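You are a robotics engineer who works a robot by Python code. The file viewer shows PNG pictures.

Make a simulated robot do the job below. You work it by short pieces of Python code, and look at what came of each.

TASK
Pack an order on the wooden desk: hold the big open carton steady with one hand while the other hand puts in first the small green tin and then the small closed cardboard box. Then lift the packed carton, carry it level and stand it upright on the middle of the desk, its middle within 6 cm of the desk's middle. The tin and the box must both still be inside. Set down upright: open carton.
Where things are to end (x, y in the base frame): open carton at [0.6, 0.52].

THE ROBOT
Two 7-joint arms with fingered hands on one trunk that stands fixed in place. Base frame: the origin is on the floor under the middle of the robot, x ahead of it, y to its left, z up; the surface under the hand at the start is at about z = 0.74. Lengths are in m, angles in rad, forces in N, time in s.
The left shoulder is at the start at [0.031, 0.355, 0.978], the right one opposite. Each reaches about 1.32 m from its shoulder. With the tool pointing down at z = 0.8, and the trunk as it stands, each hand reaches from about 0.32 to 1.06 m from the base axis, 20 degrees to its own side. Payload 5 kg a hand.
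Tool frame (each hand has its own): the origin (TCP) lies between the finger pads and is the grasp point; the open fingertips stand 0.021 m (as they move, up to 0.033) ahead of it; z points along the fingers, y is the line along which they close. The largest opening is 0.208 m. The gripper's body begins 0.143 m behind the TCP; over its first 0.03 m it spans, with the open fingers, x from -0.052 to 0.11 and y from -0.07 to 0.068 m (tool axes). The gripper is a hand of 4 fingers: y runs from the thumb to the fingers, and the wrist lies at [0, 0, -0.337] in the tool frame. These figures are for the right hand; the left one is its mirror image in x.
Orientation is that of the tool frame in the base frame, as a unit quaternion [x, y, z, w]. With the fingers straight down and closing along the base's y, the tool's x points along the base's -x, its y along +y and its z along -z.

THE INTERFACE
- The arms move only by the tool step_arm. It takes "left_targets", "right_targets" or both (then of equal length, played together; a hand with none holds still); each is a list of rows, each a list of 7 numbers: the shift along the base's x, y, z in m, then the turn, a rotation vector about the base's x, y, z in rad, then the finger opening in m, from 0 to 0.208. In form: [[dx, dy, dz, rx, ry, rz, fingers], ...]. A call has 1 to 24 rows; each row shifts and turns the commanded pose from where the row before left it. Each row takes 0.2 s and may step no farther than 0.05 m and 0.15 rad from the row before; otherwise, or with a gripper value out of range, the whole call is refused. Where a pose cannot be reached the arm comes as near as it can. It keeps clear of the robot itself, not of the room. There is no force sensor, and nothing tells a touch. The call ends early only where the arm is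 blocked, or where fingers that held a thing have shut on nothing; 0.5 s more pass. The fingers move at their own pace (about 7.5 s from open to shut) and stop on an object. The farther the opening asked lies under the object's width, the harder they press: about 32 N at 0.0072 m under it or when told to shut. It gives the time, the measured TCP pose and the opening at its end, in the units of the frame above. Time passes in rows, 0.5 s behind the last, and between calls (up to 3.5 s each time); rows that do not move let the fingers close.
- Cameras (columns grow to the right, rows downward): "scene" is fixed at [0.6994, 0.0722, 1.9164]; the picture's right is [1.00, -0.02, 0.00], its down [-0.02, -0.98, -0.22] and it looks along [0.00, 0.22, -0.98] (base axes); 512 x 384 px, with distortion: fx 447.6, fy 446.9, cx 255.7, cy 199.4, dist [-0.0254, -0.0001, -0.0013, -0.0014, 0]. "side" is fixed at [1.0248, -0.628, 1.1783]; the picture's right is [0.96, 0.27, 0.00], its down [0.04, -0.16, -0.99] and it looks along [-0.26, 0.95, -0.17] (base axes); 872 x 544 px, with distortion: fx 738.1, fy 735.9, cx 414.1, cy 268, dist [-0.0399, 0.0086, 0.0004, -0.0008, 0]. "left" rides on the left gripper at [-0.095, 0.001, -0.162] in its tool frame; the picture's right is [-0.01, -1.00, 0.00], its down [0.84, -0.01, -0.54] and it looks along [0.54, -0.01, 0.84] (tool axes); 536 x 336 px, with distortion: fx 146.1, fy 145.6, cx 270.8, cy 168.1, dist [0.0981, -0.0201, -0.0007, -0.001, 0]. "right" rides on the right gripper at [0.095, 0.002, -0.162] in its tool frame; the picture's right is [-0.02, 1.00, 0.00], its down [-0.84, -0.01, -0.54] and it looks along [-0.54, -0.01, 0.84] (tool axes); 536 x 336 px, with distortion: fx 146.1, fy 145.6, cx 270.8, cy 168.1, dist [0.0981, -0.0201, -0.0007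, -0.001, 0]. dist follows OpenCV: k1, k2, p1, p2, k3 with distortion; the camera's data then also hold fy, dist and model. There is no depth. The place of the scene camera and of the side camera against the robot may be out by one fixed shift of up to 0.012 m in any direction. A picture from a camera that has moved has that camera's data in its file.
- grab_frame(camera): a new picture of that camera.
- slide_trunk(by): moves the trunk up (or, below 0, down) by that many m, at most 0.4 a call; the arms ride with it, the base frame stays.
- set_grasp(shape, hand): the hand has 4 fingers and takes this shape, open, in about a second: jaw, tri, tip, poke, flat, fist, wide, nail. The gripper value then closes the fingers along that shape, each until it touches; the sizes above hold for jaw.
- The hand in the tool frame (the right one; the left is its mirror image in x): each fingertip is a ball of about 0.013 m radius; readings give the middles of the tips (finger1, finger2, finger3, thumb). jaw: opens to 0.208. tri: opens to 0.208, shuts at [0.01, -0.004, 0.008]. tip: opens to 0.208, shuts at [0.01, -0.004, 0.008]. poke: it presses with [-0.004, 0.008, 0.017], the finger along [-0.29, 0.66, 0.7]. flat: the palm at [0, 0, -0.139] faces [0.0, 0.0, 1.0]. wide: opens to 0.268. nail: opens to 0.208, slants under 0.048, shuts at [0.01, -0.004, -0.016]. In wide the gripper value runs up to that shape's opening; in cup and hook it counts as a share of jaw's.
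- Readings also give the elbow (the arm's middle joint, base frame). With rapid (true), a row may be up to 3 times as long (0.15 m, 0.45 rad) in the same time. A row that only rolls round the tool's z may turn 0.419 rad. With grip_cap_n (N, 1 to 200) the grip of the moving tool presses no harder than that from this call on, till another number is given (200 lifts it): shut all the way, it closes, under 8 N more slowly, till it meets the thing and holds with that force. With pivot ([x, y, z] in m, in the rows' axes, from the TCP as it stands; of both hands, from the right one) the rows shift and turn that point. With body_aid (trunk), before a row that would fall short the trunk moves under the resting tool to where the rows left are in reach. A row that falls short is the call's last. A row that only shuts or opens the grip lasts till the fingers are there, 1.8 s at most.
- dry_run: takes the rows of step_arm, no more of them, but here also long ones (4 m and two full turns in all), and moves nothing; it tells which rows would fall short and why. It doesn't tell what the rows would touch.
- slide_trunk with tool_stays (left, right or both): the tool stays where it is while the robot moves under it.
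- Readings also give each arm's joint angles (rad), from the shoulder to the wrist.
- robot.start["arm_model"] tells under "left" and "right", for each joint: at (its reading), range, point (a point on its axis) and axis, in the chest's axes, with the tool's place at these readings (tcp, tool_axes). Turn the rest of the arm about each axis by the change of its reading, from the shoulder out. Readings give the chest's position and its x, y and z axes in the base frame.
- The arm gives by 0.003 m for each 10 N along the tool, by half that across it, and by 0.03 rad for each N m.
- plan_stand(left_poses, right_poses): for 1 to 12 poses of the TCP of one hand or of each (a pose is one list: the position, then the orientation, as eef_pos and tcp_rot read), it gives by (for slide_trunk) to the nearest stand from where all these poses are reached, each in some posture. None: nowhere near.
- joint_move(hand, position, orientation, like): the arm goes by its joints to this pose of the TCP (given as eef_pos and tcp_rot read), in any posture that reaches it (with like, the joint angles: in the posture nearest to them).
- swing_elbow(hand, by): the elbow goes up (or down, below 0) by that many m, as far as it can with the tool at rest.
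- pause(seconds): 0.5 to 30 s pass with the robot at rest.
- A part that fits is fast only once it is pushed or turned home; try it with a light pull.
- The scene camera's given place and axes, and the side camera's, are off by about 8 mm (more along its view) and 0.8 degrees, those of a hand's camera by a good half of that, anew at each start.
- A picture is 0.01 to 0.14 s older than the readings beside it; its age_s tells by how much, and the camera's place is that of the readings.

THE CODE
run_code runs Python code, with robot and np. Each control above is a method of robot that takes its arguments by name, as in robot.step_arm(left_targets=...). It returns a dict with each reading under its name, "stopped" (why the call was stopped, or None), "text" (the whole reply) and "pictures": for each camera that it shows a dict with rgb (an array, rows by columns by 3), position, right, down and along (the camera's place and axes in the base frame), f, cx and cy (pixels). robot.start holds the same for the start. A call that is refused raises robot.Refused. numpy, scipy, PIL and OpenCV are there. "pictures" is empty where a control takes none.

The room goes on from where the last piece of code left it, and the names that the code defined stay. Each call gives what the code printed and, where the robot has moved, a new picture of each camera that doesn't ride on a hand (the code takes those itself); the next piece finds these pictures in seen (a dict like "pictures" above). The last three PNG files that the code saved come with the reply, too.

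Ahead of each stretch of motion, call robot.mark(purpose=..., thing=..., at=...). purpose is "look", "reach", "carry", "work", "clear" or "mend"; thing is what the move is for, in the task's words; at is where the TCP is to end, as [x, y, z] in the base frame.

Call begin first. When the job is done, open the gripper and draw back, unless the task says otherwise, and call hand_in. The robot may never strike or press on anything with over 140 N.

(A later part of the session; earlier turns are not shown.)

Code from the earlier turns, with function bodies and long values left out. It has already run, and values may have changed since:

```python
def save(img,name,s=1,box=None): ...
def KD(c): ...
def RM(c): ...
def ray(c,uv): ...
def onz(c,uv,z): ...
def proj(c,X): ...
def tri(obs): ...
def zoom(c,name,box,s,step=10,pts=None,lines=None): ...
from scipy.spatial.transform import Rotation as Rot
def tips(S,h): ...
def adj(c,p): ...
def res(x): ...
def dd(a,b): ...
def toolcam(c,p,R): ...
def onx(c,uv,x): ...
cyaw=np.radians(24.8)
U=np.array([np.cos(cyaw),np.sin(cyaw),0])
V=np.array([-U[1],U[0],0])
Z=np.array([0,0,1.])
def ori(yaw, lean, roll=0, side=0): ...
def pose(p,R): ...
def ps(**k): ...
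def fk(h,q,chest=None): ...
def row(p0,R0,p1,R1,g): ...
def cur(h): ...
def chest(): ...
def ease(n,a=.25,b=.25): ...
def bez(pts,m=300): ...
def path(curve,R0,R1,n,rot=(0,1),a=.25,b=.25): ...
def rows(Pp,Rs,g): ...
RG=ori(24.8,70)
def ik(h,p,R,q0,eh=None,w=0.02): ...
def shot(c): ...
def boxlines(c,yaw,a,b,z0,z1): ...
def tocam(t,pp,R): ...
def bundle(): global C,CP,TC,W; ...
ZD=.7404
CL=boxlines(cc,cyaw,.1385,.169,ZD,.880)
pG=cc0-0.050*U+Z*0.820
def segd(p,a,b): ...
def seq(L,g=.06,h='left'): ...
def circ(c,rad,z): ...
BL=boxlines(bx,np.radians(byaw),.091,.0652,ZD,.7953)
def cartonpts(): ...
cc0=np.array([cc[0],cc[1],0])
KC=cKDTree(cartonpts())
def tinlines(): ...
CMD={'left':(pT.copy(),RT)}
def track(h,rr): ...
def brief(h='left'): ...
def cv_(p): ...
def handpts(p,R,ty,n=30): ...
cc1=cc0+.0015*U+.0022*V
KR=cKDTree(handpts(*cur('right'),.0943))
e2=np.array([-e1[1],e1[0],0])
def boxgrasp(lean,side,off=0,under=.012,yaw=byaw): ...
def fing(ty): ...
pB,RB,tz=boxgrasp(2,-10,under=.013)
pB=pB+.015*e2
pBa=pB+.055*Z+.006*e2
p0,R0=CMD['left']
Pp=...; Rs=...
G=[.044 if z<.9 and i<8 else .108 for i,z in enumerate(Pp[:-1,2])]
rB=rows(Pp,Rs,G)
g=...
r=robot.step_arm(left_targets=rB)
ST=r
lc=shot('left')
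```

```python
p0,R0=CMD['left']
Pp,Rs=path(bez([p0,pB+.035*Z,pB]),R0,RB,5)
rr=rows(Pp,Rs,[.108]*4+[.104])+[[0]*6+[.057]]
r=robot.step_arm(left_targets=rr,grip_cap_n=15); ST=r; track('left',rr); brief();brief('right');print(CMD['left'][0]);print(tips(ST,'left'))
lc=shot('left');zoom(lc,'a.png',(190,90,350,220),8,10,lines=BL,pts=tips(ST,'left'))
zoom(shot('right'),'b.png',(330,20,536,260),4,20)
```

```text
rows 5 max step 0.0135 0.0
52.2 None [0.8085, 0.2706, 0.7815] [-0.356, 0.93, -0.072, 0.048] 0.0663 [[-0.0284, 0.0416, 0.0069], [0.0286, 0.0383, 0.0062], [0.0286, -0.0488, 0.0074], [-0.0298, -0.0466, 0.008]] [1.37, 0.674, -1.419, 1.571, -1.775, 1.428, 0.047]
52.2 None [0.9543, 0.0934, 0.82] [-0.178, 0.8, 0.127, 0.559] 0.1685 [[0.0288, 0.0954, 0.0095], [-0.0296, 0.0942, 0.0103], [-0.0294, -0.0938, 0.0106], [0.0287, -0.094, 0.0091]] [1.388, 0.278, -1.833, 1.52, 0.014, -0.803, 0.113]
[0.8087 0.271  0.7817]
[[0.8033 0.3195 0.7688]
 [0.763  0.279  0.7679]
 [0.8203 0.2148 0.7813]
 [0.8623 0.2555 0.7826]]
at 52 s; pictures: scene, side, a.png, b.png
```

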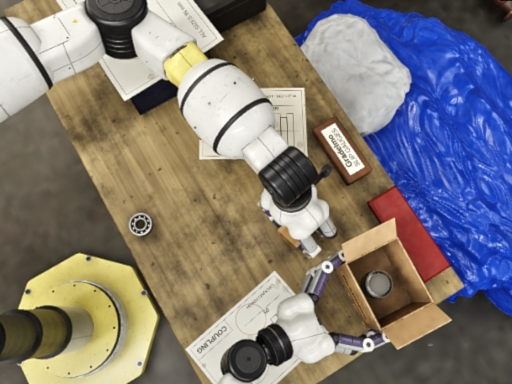

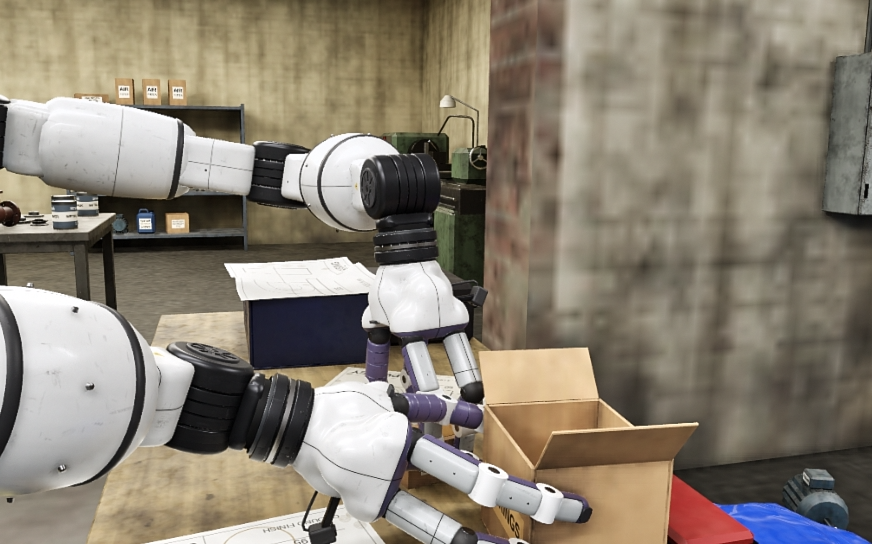

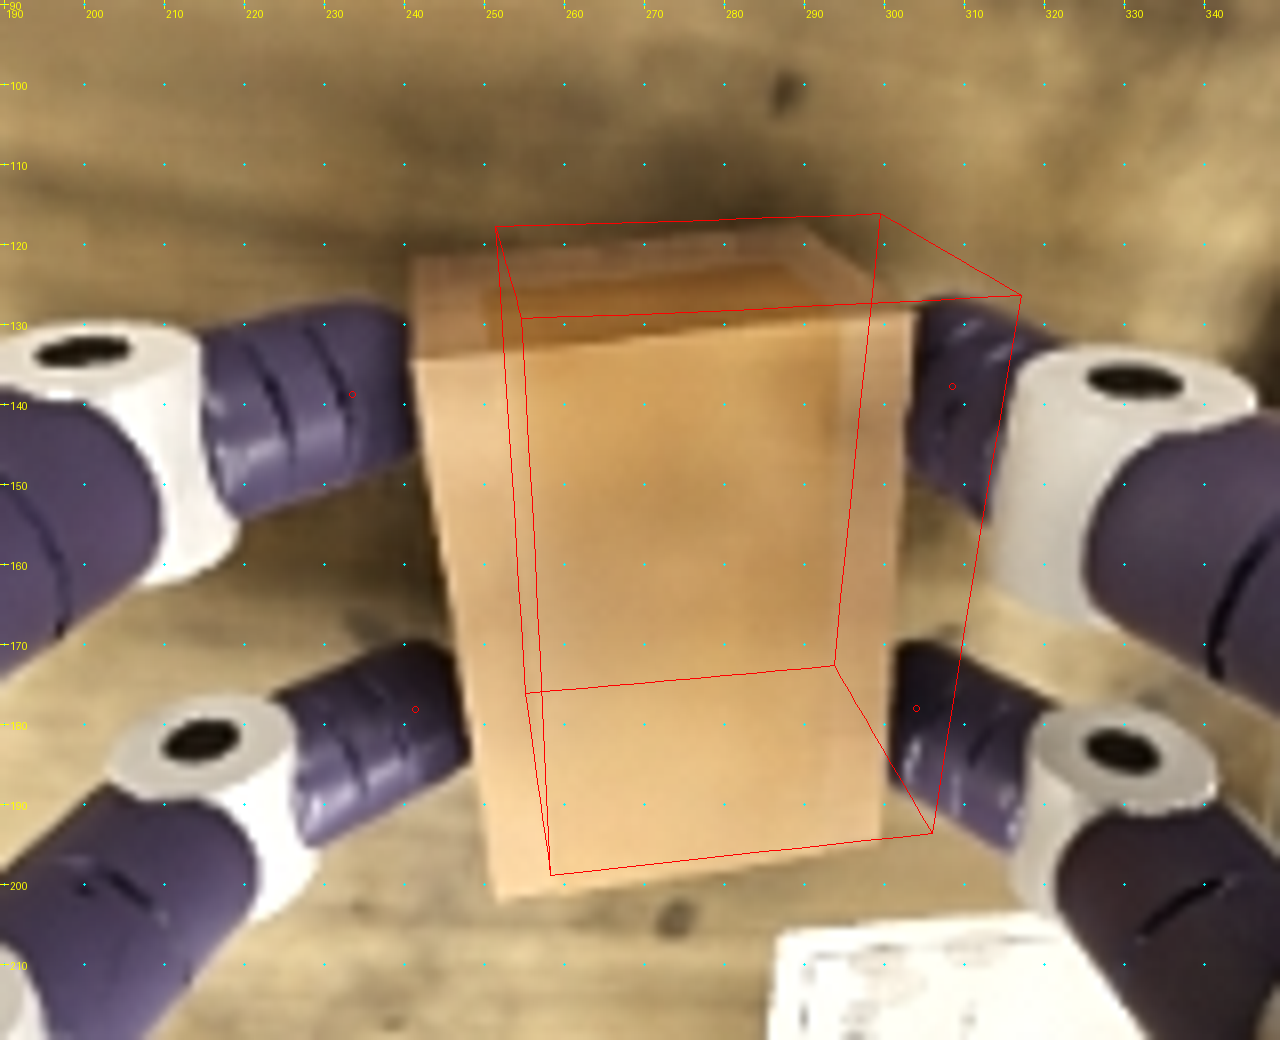

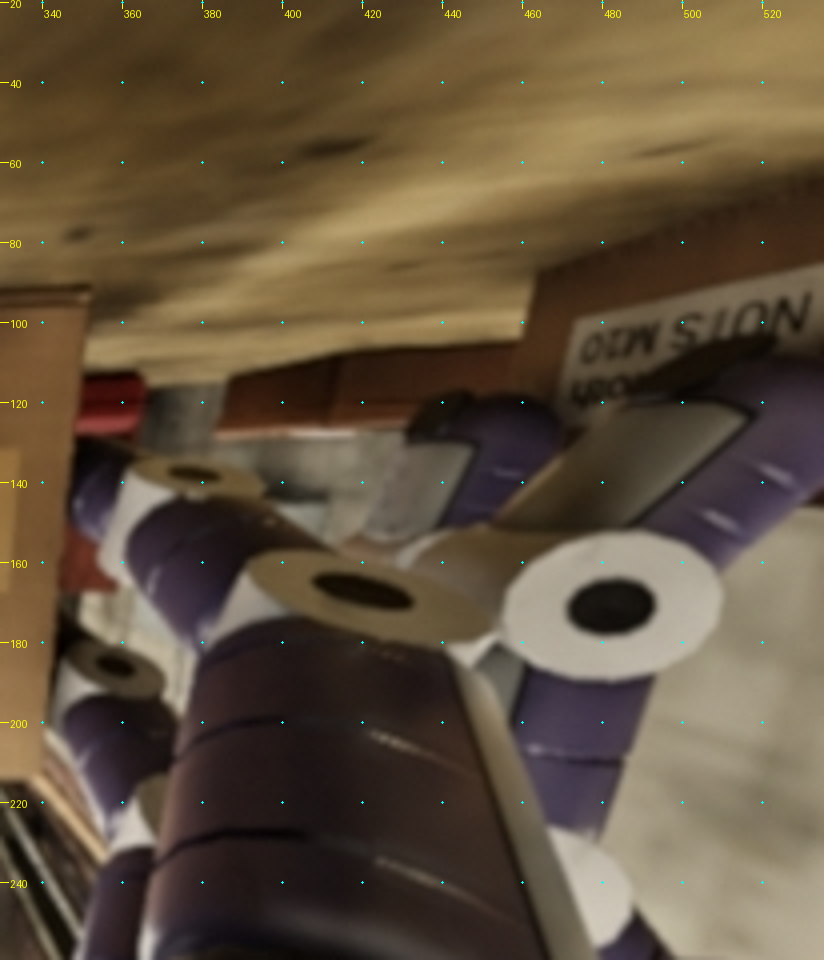

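```python
K4=np.array([onz(lc,uv,.7953) for uv in [(241,134.5),(303.8,128),(299.5,194.3),(252,202.2)]]);print(K4)
b1=K4.mean(0);d=K4[0]+K4[1]-K4[2]-K4[3];by1=np.arctan2(d[1],d[0]);print(b1,np.degrees(by1))
p,R=cur('left')
boxT=[(R.inv().apply(a-p),R.inv().apply(b-p)) for a,b in boxlines(b1,by1,.091,.0652,ZD,.7953)]
def boxl(p=None,R=None):
    if p is None: p,R=cur('left')
    return [(p+R.apply(a),p+R.apply(b)) for a,b in boxT]
robot.mark(purpose='carry',thing='small closed cardboard box',at=[float(cc1[0]),float(cc1[1]),0.87])
rr=[list(map(float,s*(Z+.3*e2)))+[0,0,0,.057] for s in(.006,.012)]
r=robot.step_arm(left_targets=rr); ST=r; track('left',rr); brief()
lc=shot('left');zoom(lc,'a.png',(190,90,350,220),8,10,lines=boxl(),pts=tips(ST,'left'))
sc=shot('scene');print('tin',cv_(onz(sc,(378.6,283.5),.798)),'rim',[cv_(onz(sc,uv,.8805)) for uv in[(345,262),(397,236.3),(433,301.8),(380.3,329.7)]])
```

```text
[[0.8194 0.3208 0.7953]
 [0.8653 0.2751 0.7953]
 [0.8016 0.2114 0.7953]
 [0.7554 0.2564 0.7953]]
[0.8104 0.2659 0.7953] 45.089443005043215
53.1 None [0.8045, 0.2762, 0.7985] [-0.357, 0.93, -0.075, 0.049] 0.0654 [[-0.0284, 0.0416, 0.0069], [0.029, 0.038, 0.0067], [0.0287, -0.048, 0.0074], [-0.0303, -0.0454, 0.0083]] [1.382, 0.689, -1.407, 1.59, -1.761, 1.443, 0.049]
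tin [-0.      0.0019  0.798 ] rim [array([-0.0667,  0.0851,  0.8805]), array([0.0708, 0.0835, 0.8805]), array([ 0.0687, -0.0824,  0.8805]), array([-0.0684, -0.0819,  0.8805])]
at 53 s; pictures: scene, side, a.png
```

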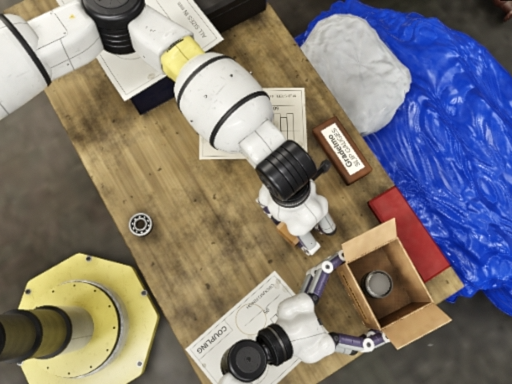

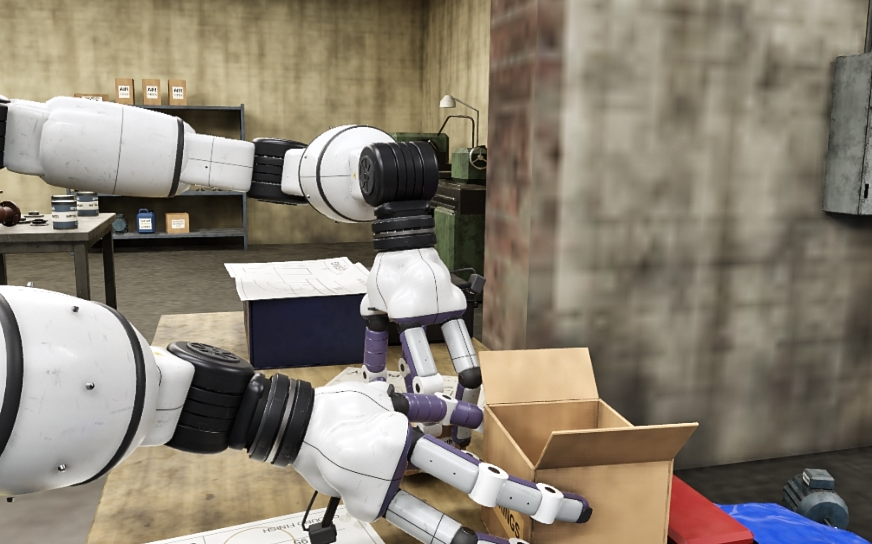

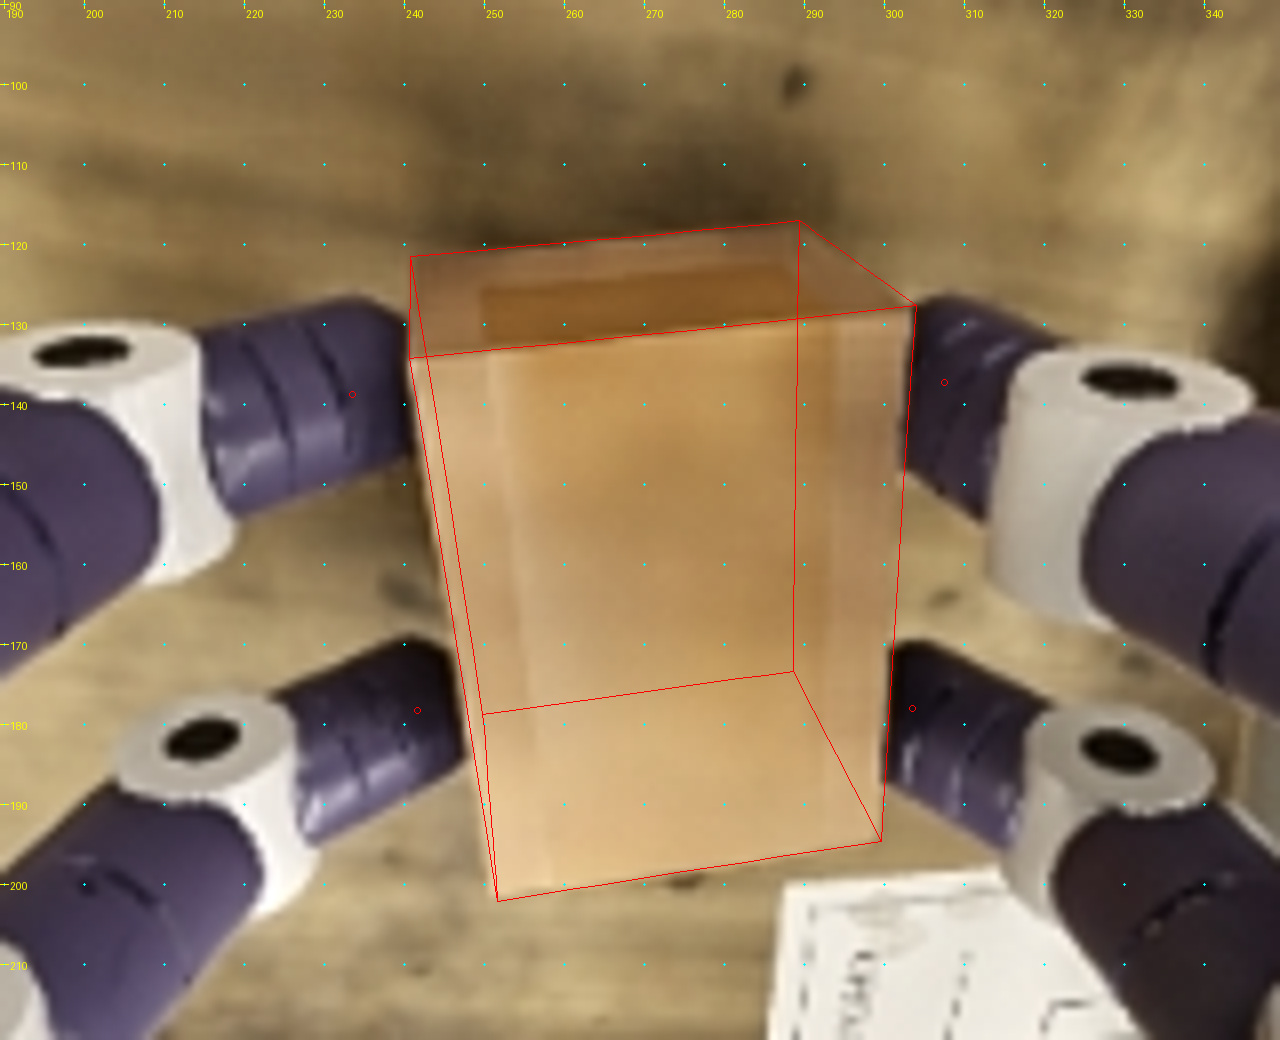

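```python
cc1=cc0+.0013*U+.0018*V
def handpts4(p,R,tys,n=12):
    Q=[]
    for i,(sx,sy) in enumerate([(-1,1),(1,1),(1,-1),(-1,-1)]):
        J=fing(tys[i])
        if i==3: J[1]+=[-.009,-.007]
        for a,b in zip(J[:-1],J[1:]):
            for s in np.linspace(0,1,n): y,z=a+(b-a)*s;Q.append([sx*.029,sy*y,z])
    return p+R.apply(Q)
tys=np.abs(np.array(ST['left_fingertips'])[:,1])
bcT=np.mean([a for a,b in boxT]+[b for a,b in boxT],0);bK=np.array([a for a,b in boxT])
for yaw in (22,24.8):
  for side in (-4,-7,-10):
    best=[];R=ori(yaw,3,side=side)
    for dv in np.arange(-.012,.008,.001):
        for z in np.arange(.885,.85,-.001):
            if KC.query(handpts4(cc0+dv*V+Z*z,R,tys+.003))[0].min()-.0192<0: break
        best.append((round(z,3),round(dv,3)))
    z,dv=min(best);p=cc1+dv*V+Z*z
    print(yaw,side,z,dv,'box centre',cv_(p+R.apply(bcT)),'low',(p+R.apply(bK))[:,2].min().round(4))
Rov=ori(24,4,side=-7); pov=cc1-.002*U-.001*V+Z*.935
p0,R0=CMD['left']
Pp,Rs=path(bez([p0,p0+.16*Z+.04*e2,p0+.29*Z-.02*U,pov-.12*U+.05*V+.12*Z,pov-.015*U+.09*Z,pov]),R0,Rov,22,rot=(.25,.85),a=.3,b=.3)
rC=rows(Pp,Rs,.057)
bP=np.vstack([np.linspace(a,b,8) for a,b in boxT])
for p,R in zip(Pp,Rs):
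    H=handpts4(p,R,tys);T_=p+R.apply(bP)
    print(p,'right',round(min(KR.query(H)[0].min()-.034,KR.query(T_)[0].min()-.017),3),'carton',round(min(KC.query(H)[0].min()-.019,KC.query(T_)[0].min()-.002),3))
print(robot.dry_run(left_targets=rC+[row(pov,Rov,cc1-.004*V+Z*.87,ori(24,3,side=-7),.057)])['text'])
```

```text
22 -4 0.87 -0.002 box centre [-0.0003 -0.0035  0.8559] low 0.8245
22 -7 0.87 -0.004 box centre [-0.0004 -0.0063  0.8561] low 0.8265
22 -10 0.87 -0.007 box centre [-0.0004 -0.01    0.8564] low 0.8281
24.8 -4 0.871 -0.001 box centre [-0.0002 -0.0026  0.8569] low 0.8255
24.8 -7 0.872 -0.004 box centre [-0.0002 -0.0063  0.8581] low 0.8285
24.8 -10 0.872 -0.006 box centre [-0.0002 -0.0091  0.8584] low 0.8301
rows 22 max step 0.0295 0.03
[0.8051 0.275  0.7997] right 0.026 carton 0.046
[0.8041 0.2762 0.8062] right 0.028 carton 0.043
[0.8024 0.2779 0.8171] right 0.031 carton 0.04
[0.8002 0.28   0.8324] right 0.034 carton 0.037
[0.7978 0.2819 0.8523] right 0.039 carton 0.039
[0.7956 0.2828 0.8768] right 0.048 carton 0.047
[0.7942 0.2815 0.9055] right 0.06 carton 0.054
[0.7947 0.277  0.9346] right 0.07 carton 0.055
[0.7979 0.2684 0.9628] right 0.082 carton 0.054
[0.8045 0.2554 0.9884] right 0.087 carton 0.057
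[0.8151 0.2381 1.0097] right 0.09 carton 0.052
[0.8299 0.2176 1.0251] right 0.084 carton 0.053
[0.848  0.1961 1.034 ] right 0.08 carton 0.06
[0.8686 0.1752 1.037 ] right 0.08 carton 0.064
[0.8909 0.156  1.0346] right 0.083 carton 0.062
[0.9144 0.1396 1.0275] right 0.085 carton 0.064
[0.9382 0.1265 1.0159] right 0.083 carton 0.068
[0.9605 0.1178 1.0002] right 0.082 carton 0.067
[0.9776 0.1138 0.983 ] right 0.082 carton 0.059
[0.9889 0.1127 0.9665] right 0.075 carton 0.044
[0.9954 0.113  0.9522] right 0.066 carton 0.033
[0.9985 0.1136 0.9415] right 0.059 carton 0.026
[0.9997 0.1141 0.935 ] right 0.055 carton 0.023
every row is in reach
left fingertips at the last pose, as now bent (base frame): [[1.013, 0.161, 0.859], [0.962, 0.134, 0.857], [0.996, 0.056, 0.867], [1.049, 0.083, 0.869]]
at 53 s; pictures: scene, side
```

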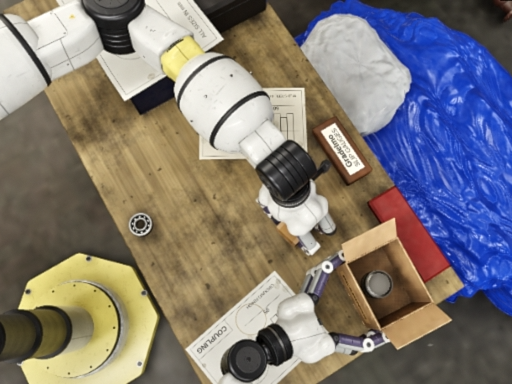

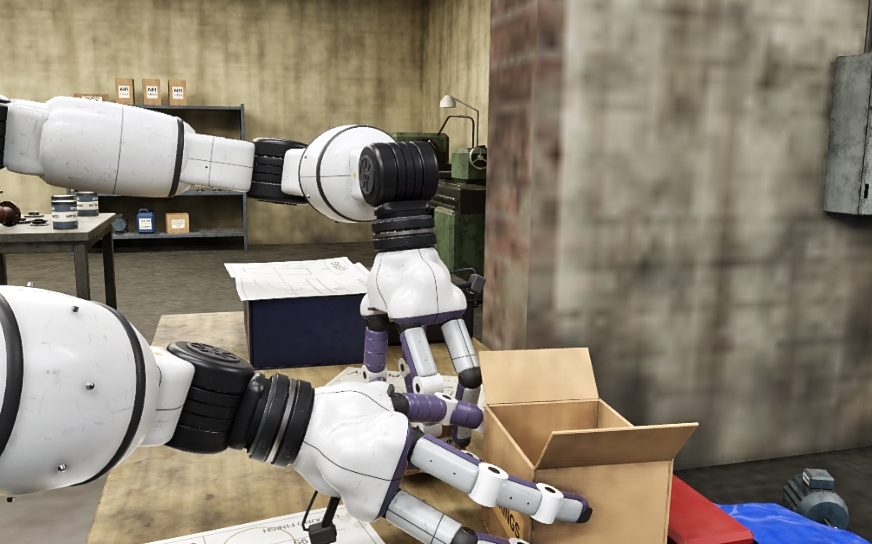

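```python
r=robot.step_arm(left_targets=rC); ST=r; track('left',rC); brief();brief('right');print(CMD['left'][0])
lc=shot('left');zoom(lc,'a.png',(150,70,390,260),6,10,lines=boxlines(cc1,cyaw,.130,.159,.8805,.8805)+boxl())
zoom(shot('side'),'b.png',(440,240,720,500),4,20,lines=boxl(),pts=tips(ST,'left'))
```

```text
58.0 None [0.9982, 0.1146, 0.9343] [-0.213, 0.975, -0.053, 0.046] 0.0651 [[-0.0284, 0.0416, 0.0069], [0.029, 0.038, 0.0067], [0.0285, -0.049, 0.0079], [-0.0303, -0.0454, 0.0083]] [1.614, 0.014, -1.401, 0.501, -1.679, 1.552, -0.66]
58.0 None [0.9545, 0.0935, 0.82] [-0.177, 0.8, 0.126, 0.559] 0.168 [[0.0288, 0.0954, 0.0095], [-0.0296, 0.0942, 0.0103], [-0.0294, -0.0938, 0.0106], [0.0287, -0.094, 0.0091]] [1.384, 0.276, -1.831, 1.518, 0.012, -0.803, 0.113]
[0.9997 0.1141 0.935 ]
at 58 s; pictures: scene, side, a.png, b.png
```

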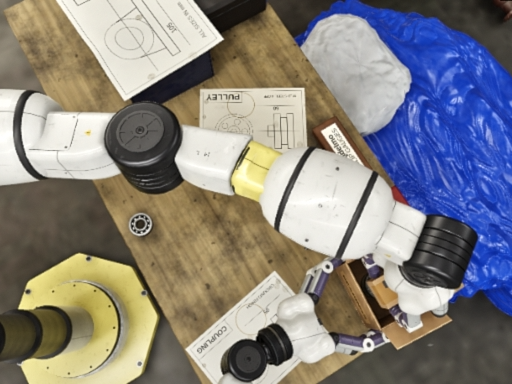

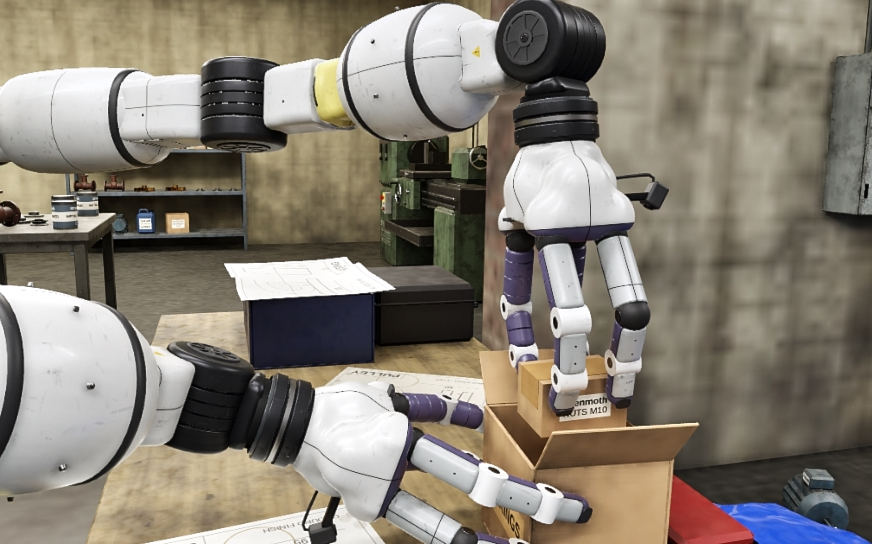

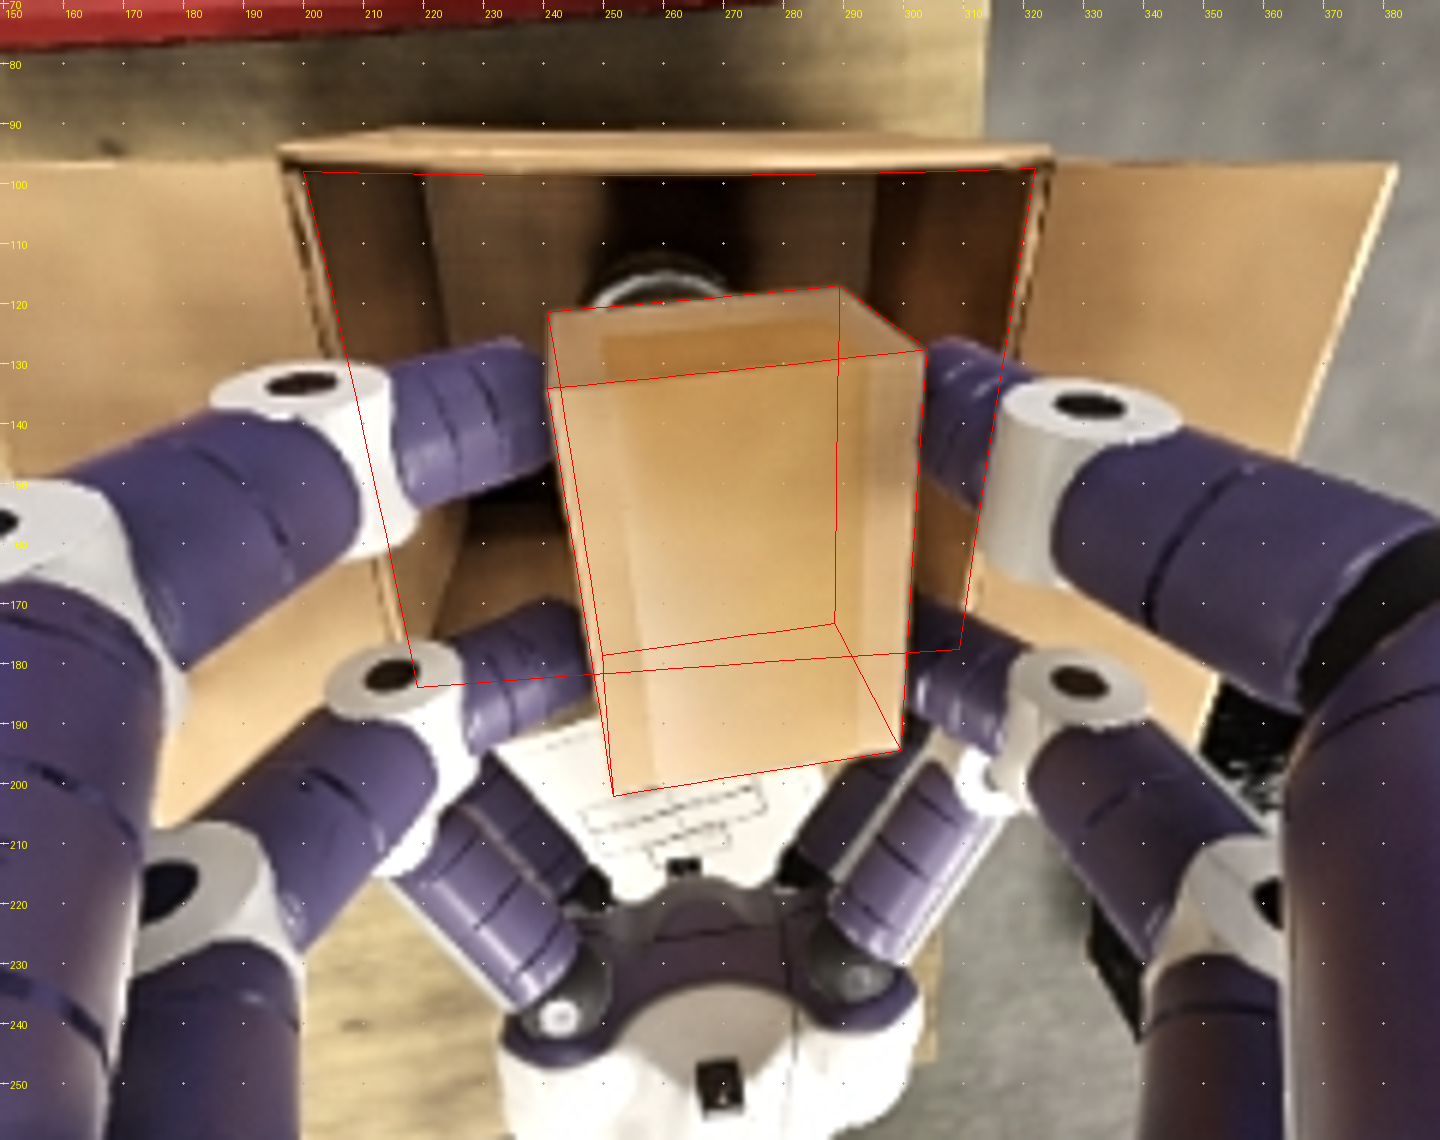

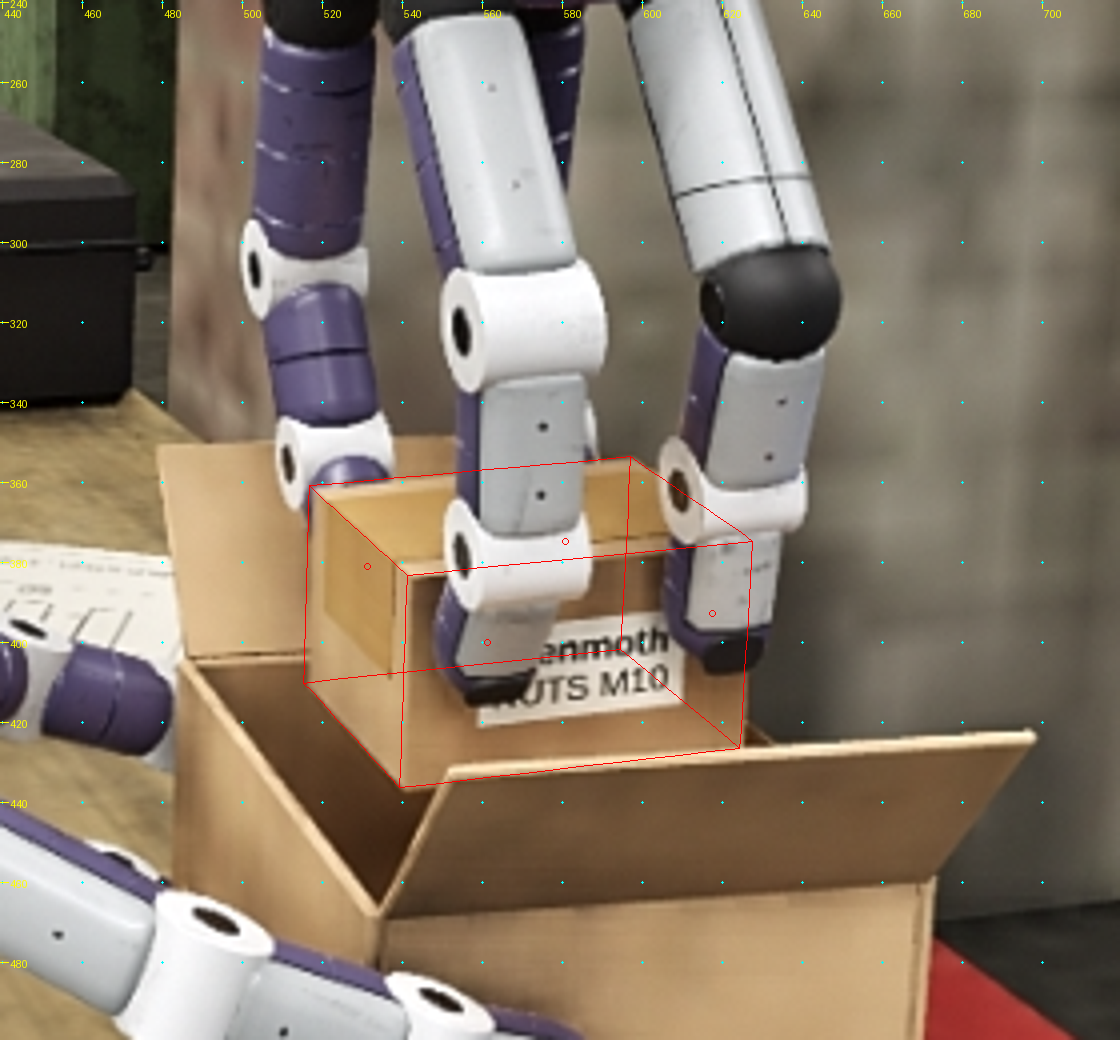

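```python
Rin=ori(22.3,3,side=-6.5); pin=cc1+.0*U-.0035*V+Z*.8685
p0,R0=CMD['left']
Pp,Rs=path(bez([p0,pin+.035*Z,pin]),R0,Rin,7,b=.5,rot=(0,.7))
rr=rows(Pp,Rs,.057)
t=robot.dry_run(left_targets=rr)['text'];print(t)
if t.startswith('every row'):
    r=robot.step_arm(left_targets=rr); ST=r; track('left',rr); brief();brief('right');print(CMD['left'][0])
    p,R=cur('left');print('box centre',cv_(p+R.apply(bcT)))
    lc=shot('left');zoom(lc,'a.png',(150,70,390,260),4,20,lines=boxl())
    if r['stopped'] is None and np.linalg.norm(p-pin)<.004:
        robot.mark(purpose='clear',thing='small closed cardboard box',at=[float(pin[0]),float(pin[1]),1.0])
        rr=[[0,0,.001,0,0,0,.072],[0,0,.001,0,0,0,.072]]
        r=robot.step_arm(left_targets=rr); ST=r; track('left',rr); brief();brief('right')
        lc=shot('left');zoom(lc,'b.png',(150,70,390,260),6,10,lines=boxl())
```

```text
rows 7 max step 0.0131 0.01
every row is in reach
left fingertips at the last pose, as now bent (base frame): [[1.014, 0.161, 0.858], [0.962, 0.136, 0.856], [0.995, 0.056, 0.864], [1.048, 0.082, 0.867]]
59.8 None [1.0024, 0.1125, 0.8685] [-0.198, 0.978, -0.048, 0.037] 0.0651 [[-0.0284, 0.0416, 0.0069], [0.029, 0.038, 0.0067], [0.0285, -0.049, 0.0079], [-0.0303, -0.0454, 0.0083]] [1.555, -0.028, -1.417, 0.408, -1.682, 1.497, -0.742]
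59.8 None [0.9545, 0.0935, 0.82] [-0.177, 0.8, 0.124, 0.559] 0.1679 [[0.0288, 0.0954, 0.0095], [-0.0296, 0.0942, 0.0103], [-0.0286, -0.0942, 0.009], [0.0292, -0.0941, 0.011]] [1.386, 0.274, -1.833, 1.518, 0.017, -0.808, 0.11]
[1.0026 0.1126 0.8685]
box centre [-0.0005 -0.0057  0.8546]
60.6 None [1.0031, 0.112, 0.8714] [-0.196, 0.978, -0.051, 0.038] 0.0708 [[-0.0289, 0.0454, 0.0077], [0.0296, 0.0405, 0.0077], [0.0295, -0.0517, 0.0089], [-0.03, -0.0489, 0.008]] [1.559, -0.031, -1.415, 0.4, -1.682, 1.499, -0.745]
60.6 None [0.9544, 0.0935, 0.82] [-0.178, 0.8, 0.125, 0.559] 0.1679 [[0.0288, 0.0954, 0.0095], [-0.0296, 0.0942, 0.0103], [-0.0286, -0.0942, 0.009], [0.0292, -0.0941, 0.011]] [1.386, 0.274, -1.833, 1.517, 0.017, -0.808, 0.11]
at 61 s; pictures: scene, side, a.png, b.png
```

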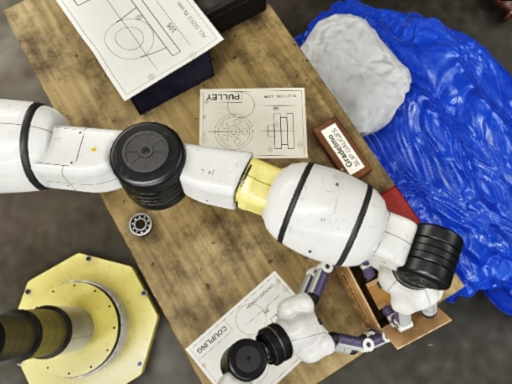

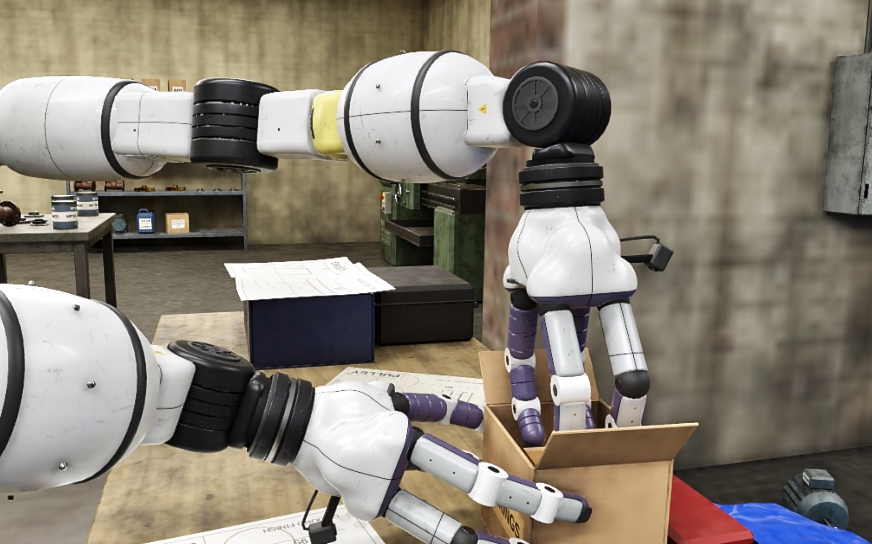

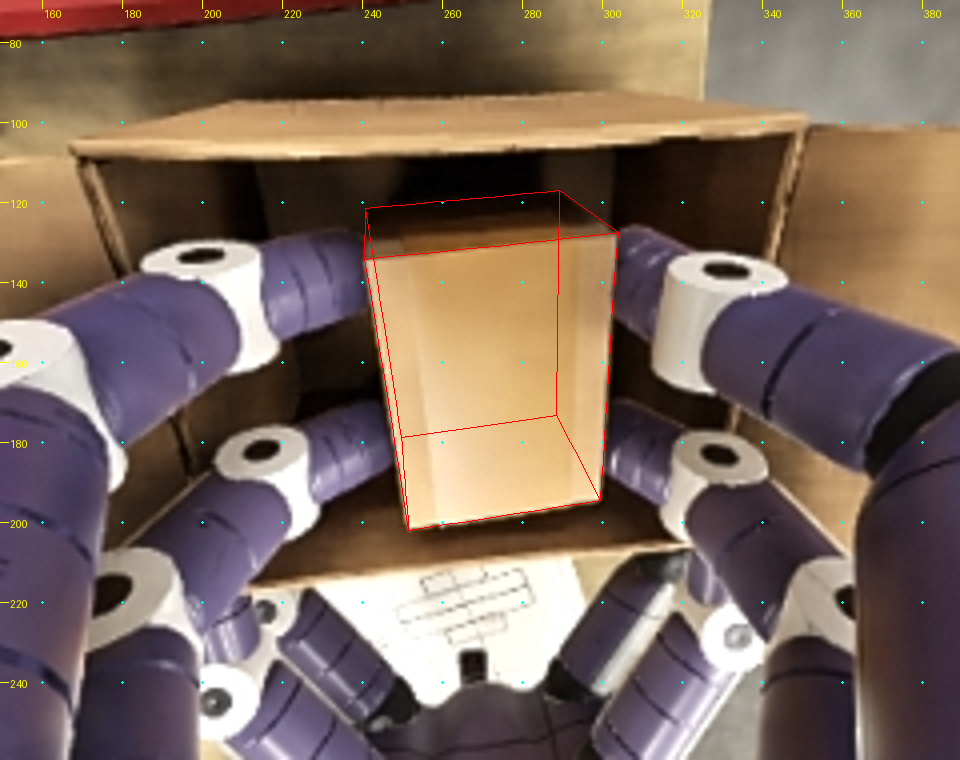

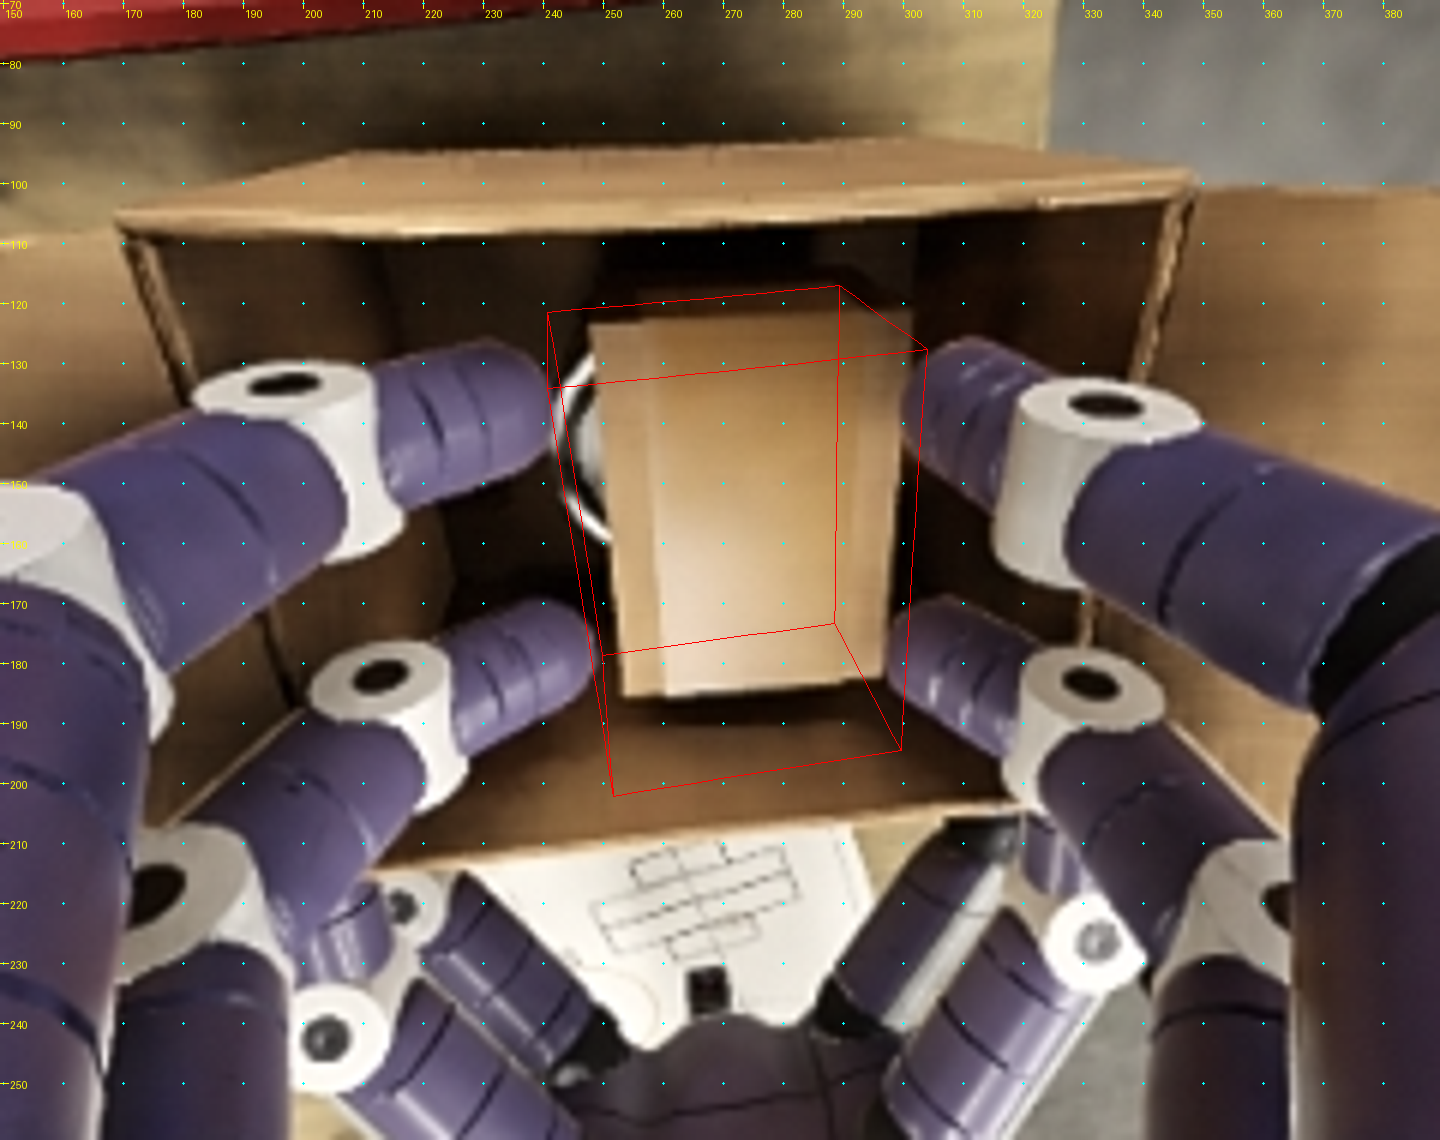

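```python
K4=np.array([onz(lc,uv,.853) for uv in [(247.7,123.3),(301.5,121.3),(296.3,182.3),(253.2,185.5)]]);print('box top',cv_(K4.mean(0)),np.linalg.norm(K4-np.roll(K4,1,0),axis=1))
pK=np.array([.86,.50,1.09]);RK=ori(22,4,side=-3)
p0,R0=CMD['left']
Pp,Rs=path(bez([p0,p0+.17*Z+.012*V-.01*U,p0+.25*Z+np.array([-.06,.08,0]),pK]),R0,RK,18,rot=(.2,1),a=.3,b=.25)
rK=rows(Pp,Rs,.072)
print([round(KC.query(handpts4(p,R,tys+.003)-(cc1-cc0))[0].min()-.019,3) for p,R in zip(Pp,Rs)])
t=robot.dry_run(left_targets=rK)['text'];print(t)
if t.startswith('every row'):
    robot.mark(purpose='clear',thing='small closed cardboard box',at=[float(x) for x in pK])
    r=robot.step_arm(left_targets=rK,right_targets=[[0]*6+[.155]]*len(rK),grip_cap_n=22); ST=r; track('left',rK); print(r['text'])
    zoom(shot('scene'),'b.png',(280,170,470,370),6,20,lines=CL)
    rc0=shot('right')
```

```text
box top [ 0.0006 -0.0127  0.853 ] [0.0908 0.0652 0.0909 0.066 ]
rows 18 max step 0.0377 0.006
[np.float64(0.0), np.float64(0.004), np.float64(0.013), np.float64(0.024), np.float64(0.037), np.float64(0.051), np.float64(0.062), np.float64(0.078), np.float64(0.099), np.float64(0.122), np.float64(0.131), np.float64(0.14), np.float64(0.154), np.float64(0.173), np.float64(0.195), np.float64(0.219), np.float64(0.238), np.float64(0.251), np.float64(0.259)]
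every row is in reach
left fingertips at the last pose, as now bent (base frame): [[0.87, 0.552, 1.081], [0.818, 0.527, 1.079], [0.853, 0.44, 1.083], [0.907, 0.466, 1.086]]
clock: 64.7
left_eef_pos: [0.8594, 0.5, 1.0908]
left_tcp_rot: [-0.195, 0.98, -0.021, 0.04]
left_gripper_width: 0.0723
left_shape: jaw
left_fingertips: [[-0.0289, 0.0485, 0.0087], [0.0288, 0.0491, 0.0078], [0.0283, -0.0489, 0.0079], [-0.0306, -0.0478, 0.008]]
left_joint angles: [1.738, 0.73, -1.351, 1.171, -1.599, 1.836, -0.731]
left_elbow: [0.4179, 0.6691, 1.2643]
right_eef_pos: [0.9544, 0.0936, 0.82]
right_tcp_rot: [-0.178, 0.8, 0.125, 0.559]
right_gripper_width: 0.1651
right_shape: jaw
right_fingertips: [[0.0294, 0.0942, 0.0093], [-0.0287, 0.094, 0.0104], [-0.0292, -0.0932, 0.0094], [0.0298, -0.0927, 0.0089]]
right_joint angles: [1.386, 0.276, -1.831, 1.517, 0.016, -0.806, 0.11]
right_elbow: [0.5101, -0.4573, 1.0864]
left joints allow a turn about the tool's z of: [2.269, -3.665]
right joints allow a turn about the tool's z of: [3.84, -3.84]
trunk travel left (down, up): [-0.566, 0.055]
chest position: [-0.0004, 0.0005, 1.1885]
chest axes: [[1.0, 0.0, -0.001], [0.0, 1.0, 0.0], [0.001, 0.0, 1.0]]
at 65 s; pictures: scene, side, b.png
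```

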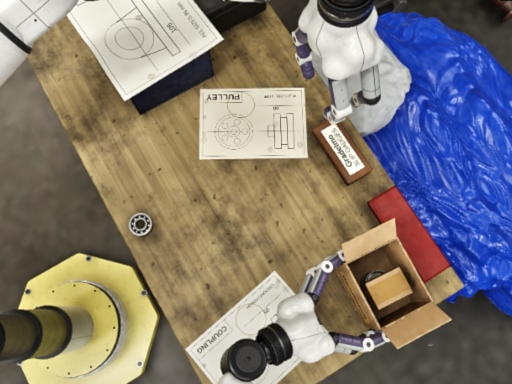

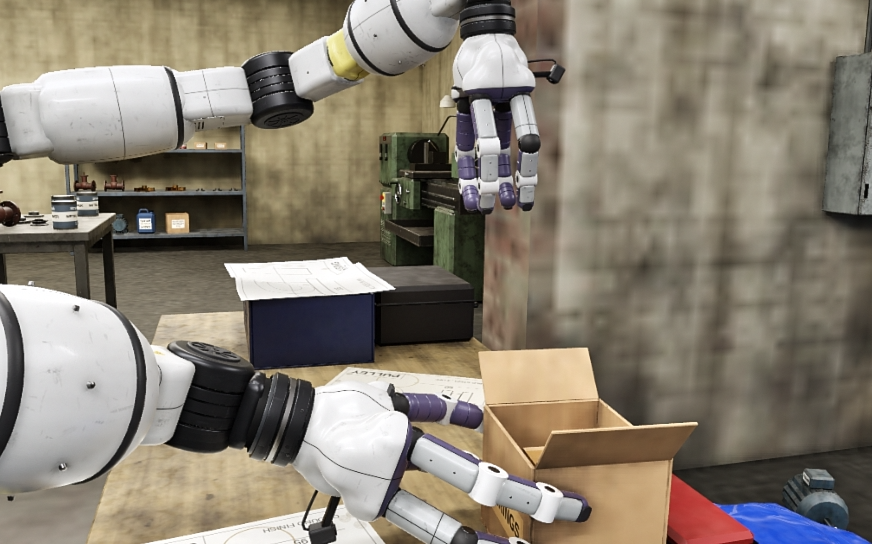

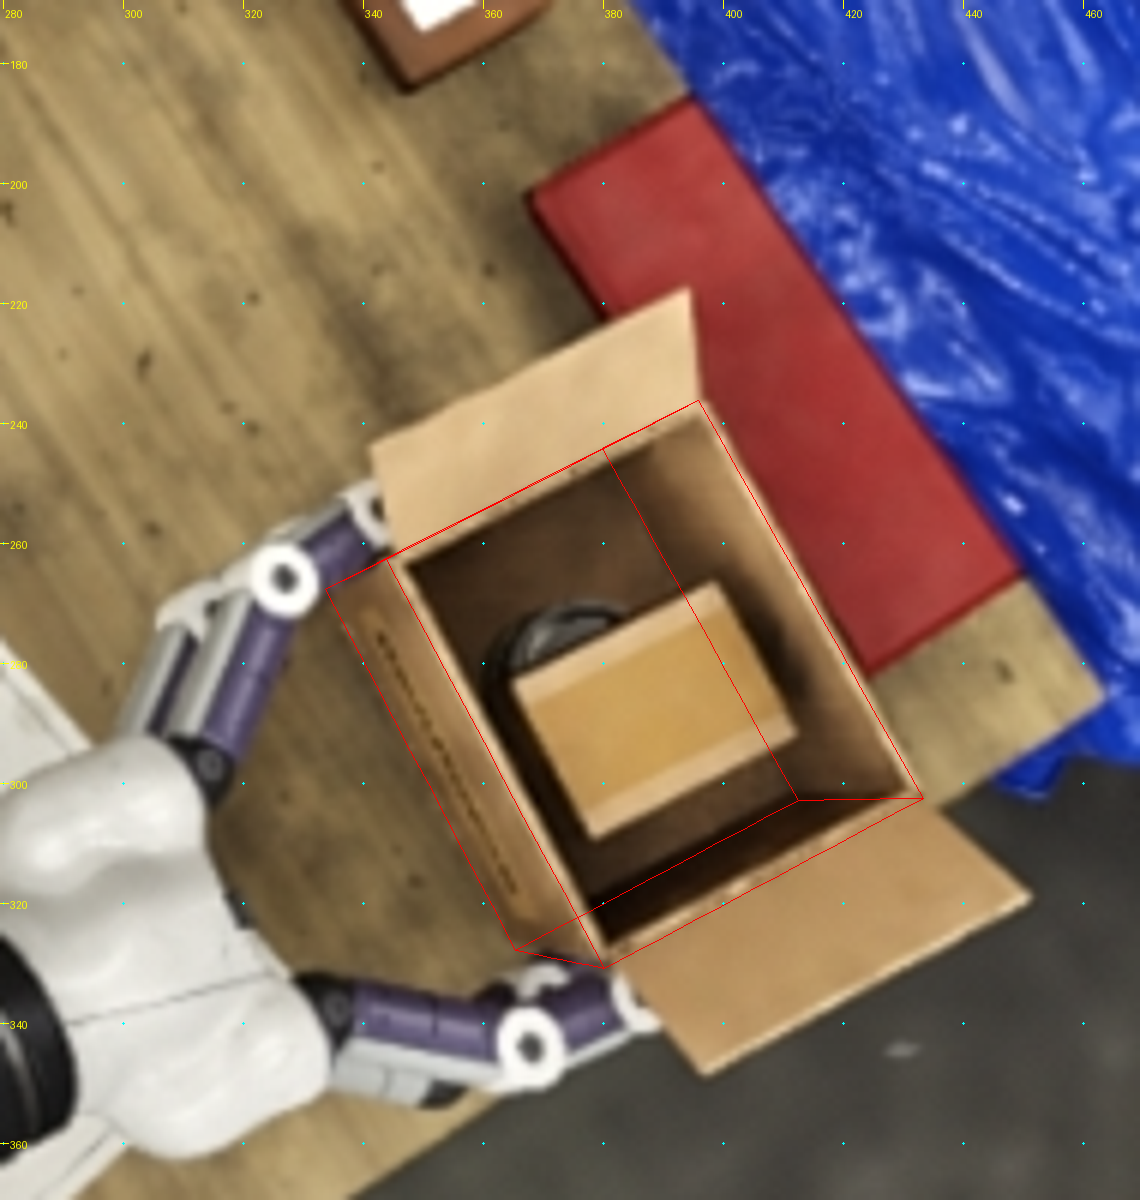

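```python
sc=shot('scene')
print('paper on case',onz(sc,(124.5,100.5),.879),onz(sc,(223.5,40),.879),'case foot',onz(sc,(140,114),ZD),onz(sc,(215,76),ZD))
CMD['right']=(pG.copy(),RG)
dy=np.radians(16);Rz=Rot.from_rotvec([0,0,dy]);RD=Rz*RG
dest=np.array([.6,.52,0]);pD=dest+Rz.apply(pG-cc1);UD=Rz.apply(U);print(pD)
robot.mark(purpose='carry',thing='packed open carton',at=[float(x) for x in pD])
rr=[[0,0,s,0,0,0,.155] for s in(.004,.008,.008)]
r=robot.step_arm(right_targets=rr); ST=r; track('right',rr); brief('right');print(CMD['right'][0])
rc1=shot('right')
save(np.hstack([rc0['rgb'][70:240,150:390],rc1['rgb'][70:240,150:390]]),'a.png',3)
zoom(shot('side'),'b.png',(440,300,720,544),4,20,lines=boxlines(cc1,cyaw,.1385,.165,ZD+.02,.9005))
```

```text
paper on case [0.3806 0.58   0.879 ] [0.6304 0.7442 0.879 ] case foot [0.3835 0.6055 0.7404] [0.5956 0.718  0.7404]
[0.562 0.485 0.82 ]
66.6 None [0.9531, 0.0927, 0.8401] [-0.177, 0.801, 0.126, 0.557] 0.165 [[0.0294, 0.0942, 0.0093], [-0.0293, 0.093, 0.0102], [-0.0292, -0.0932, 0.0094], [0.0298, -0.0927, 0.0089]] [1.408, 0.283, -1.82, 1.541, 0.054, -0.815, 0.087]
[0.9549 0.0927 0.84  ]
at 67 s; pictures: scene, side, a.png, b.png
```

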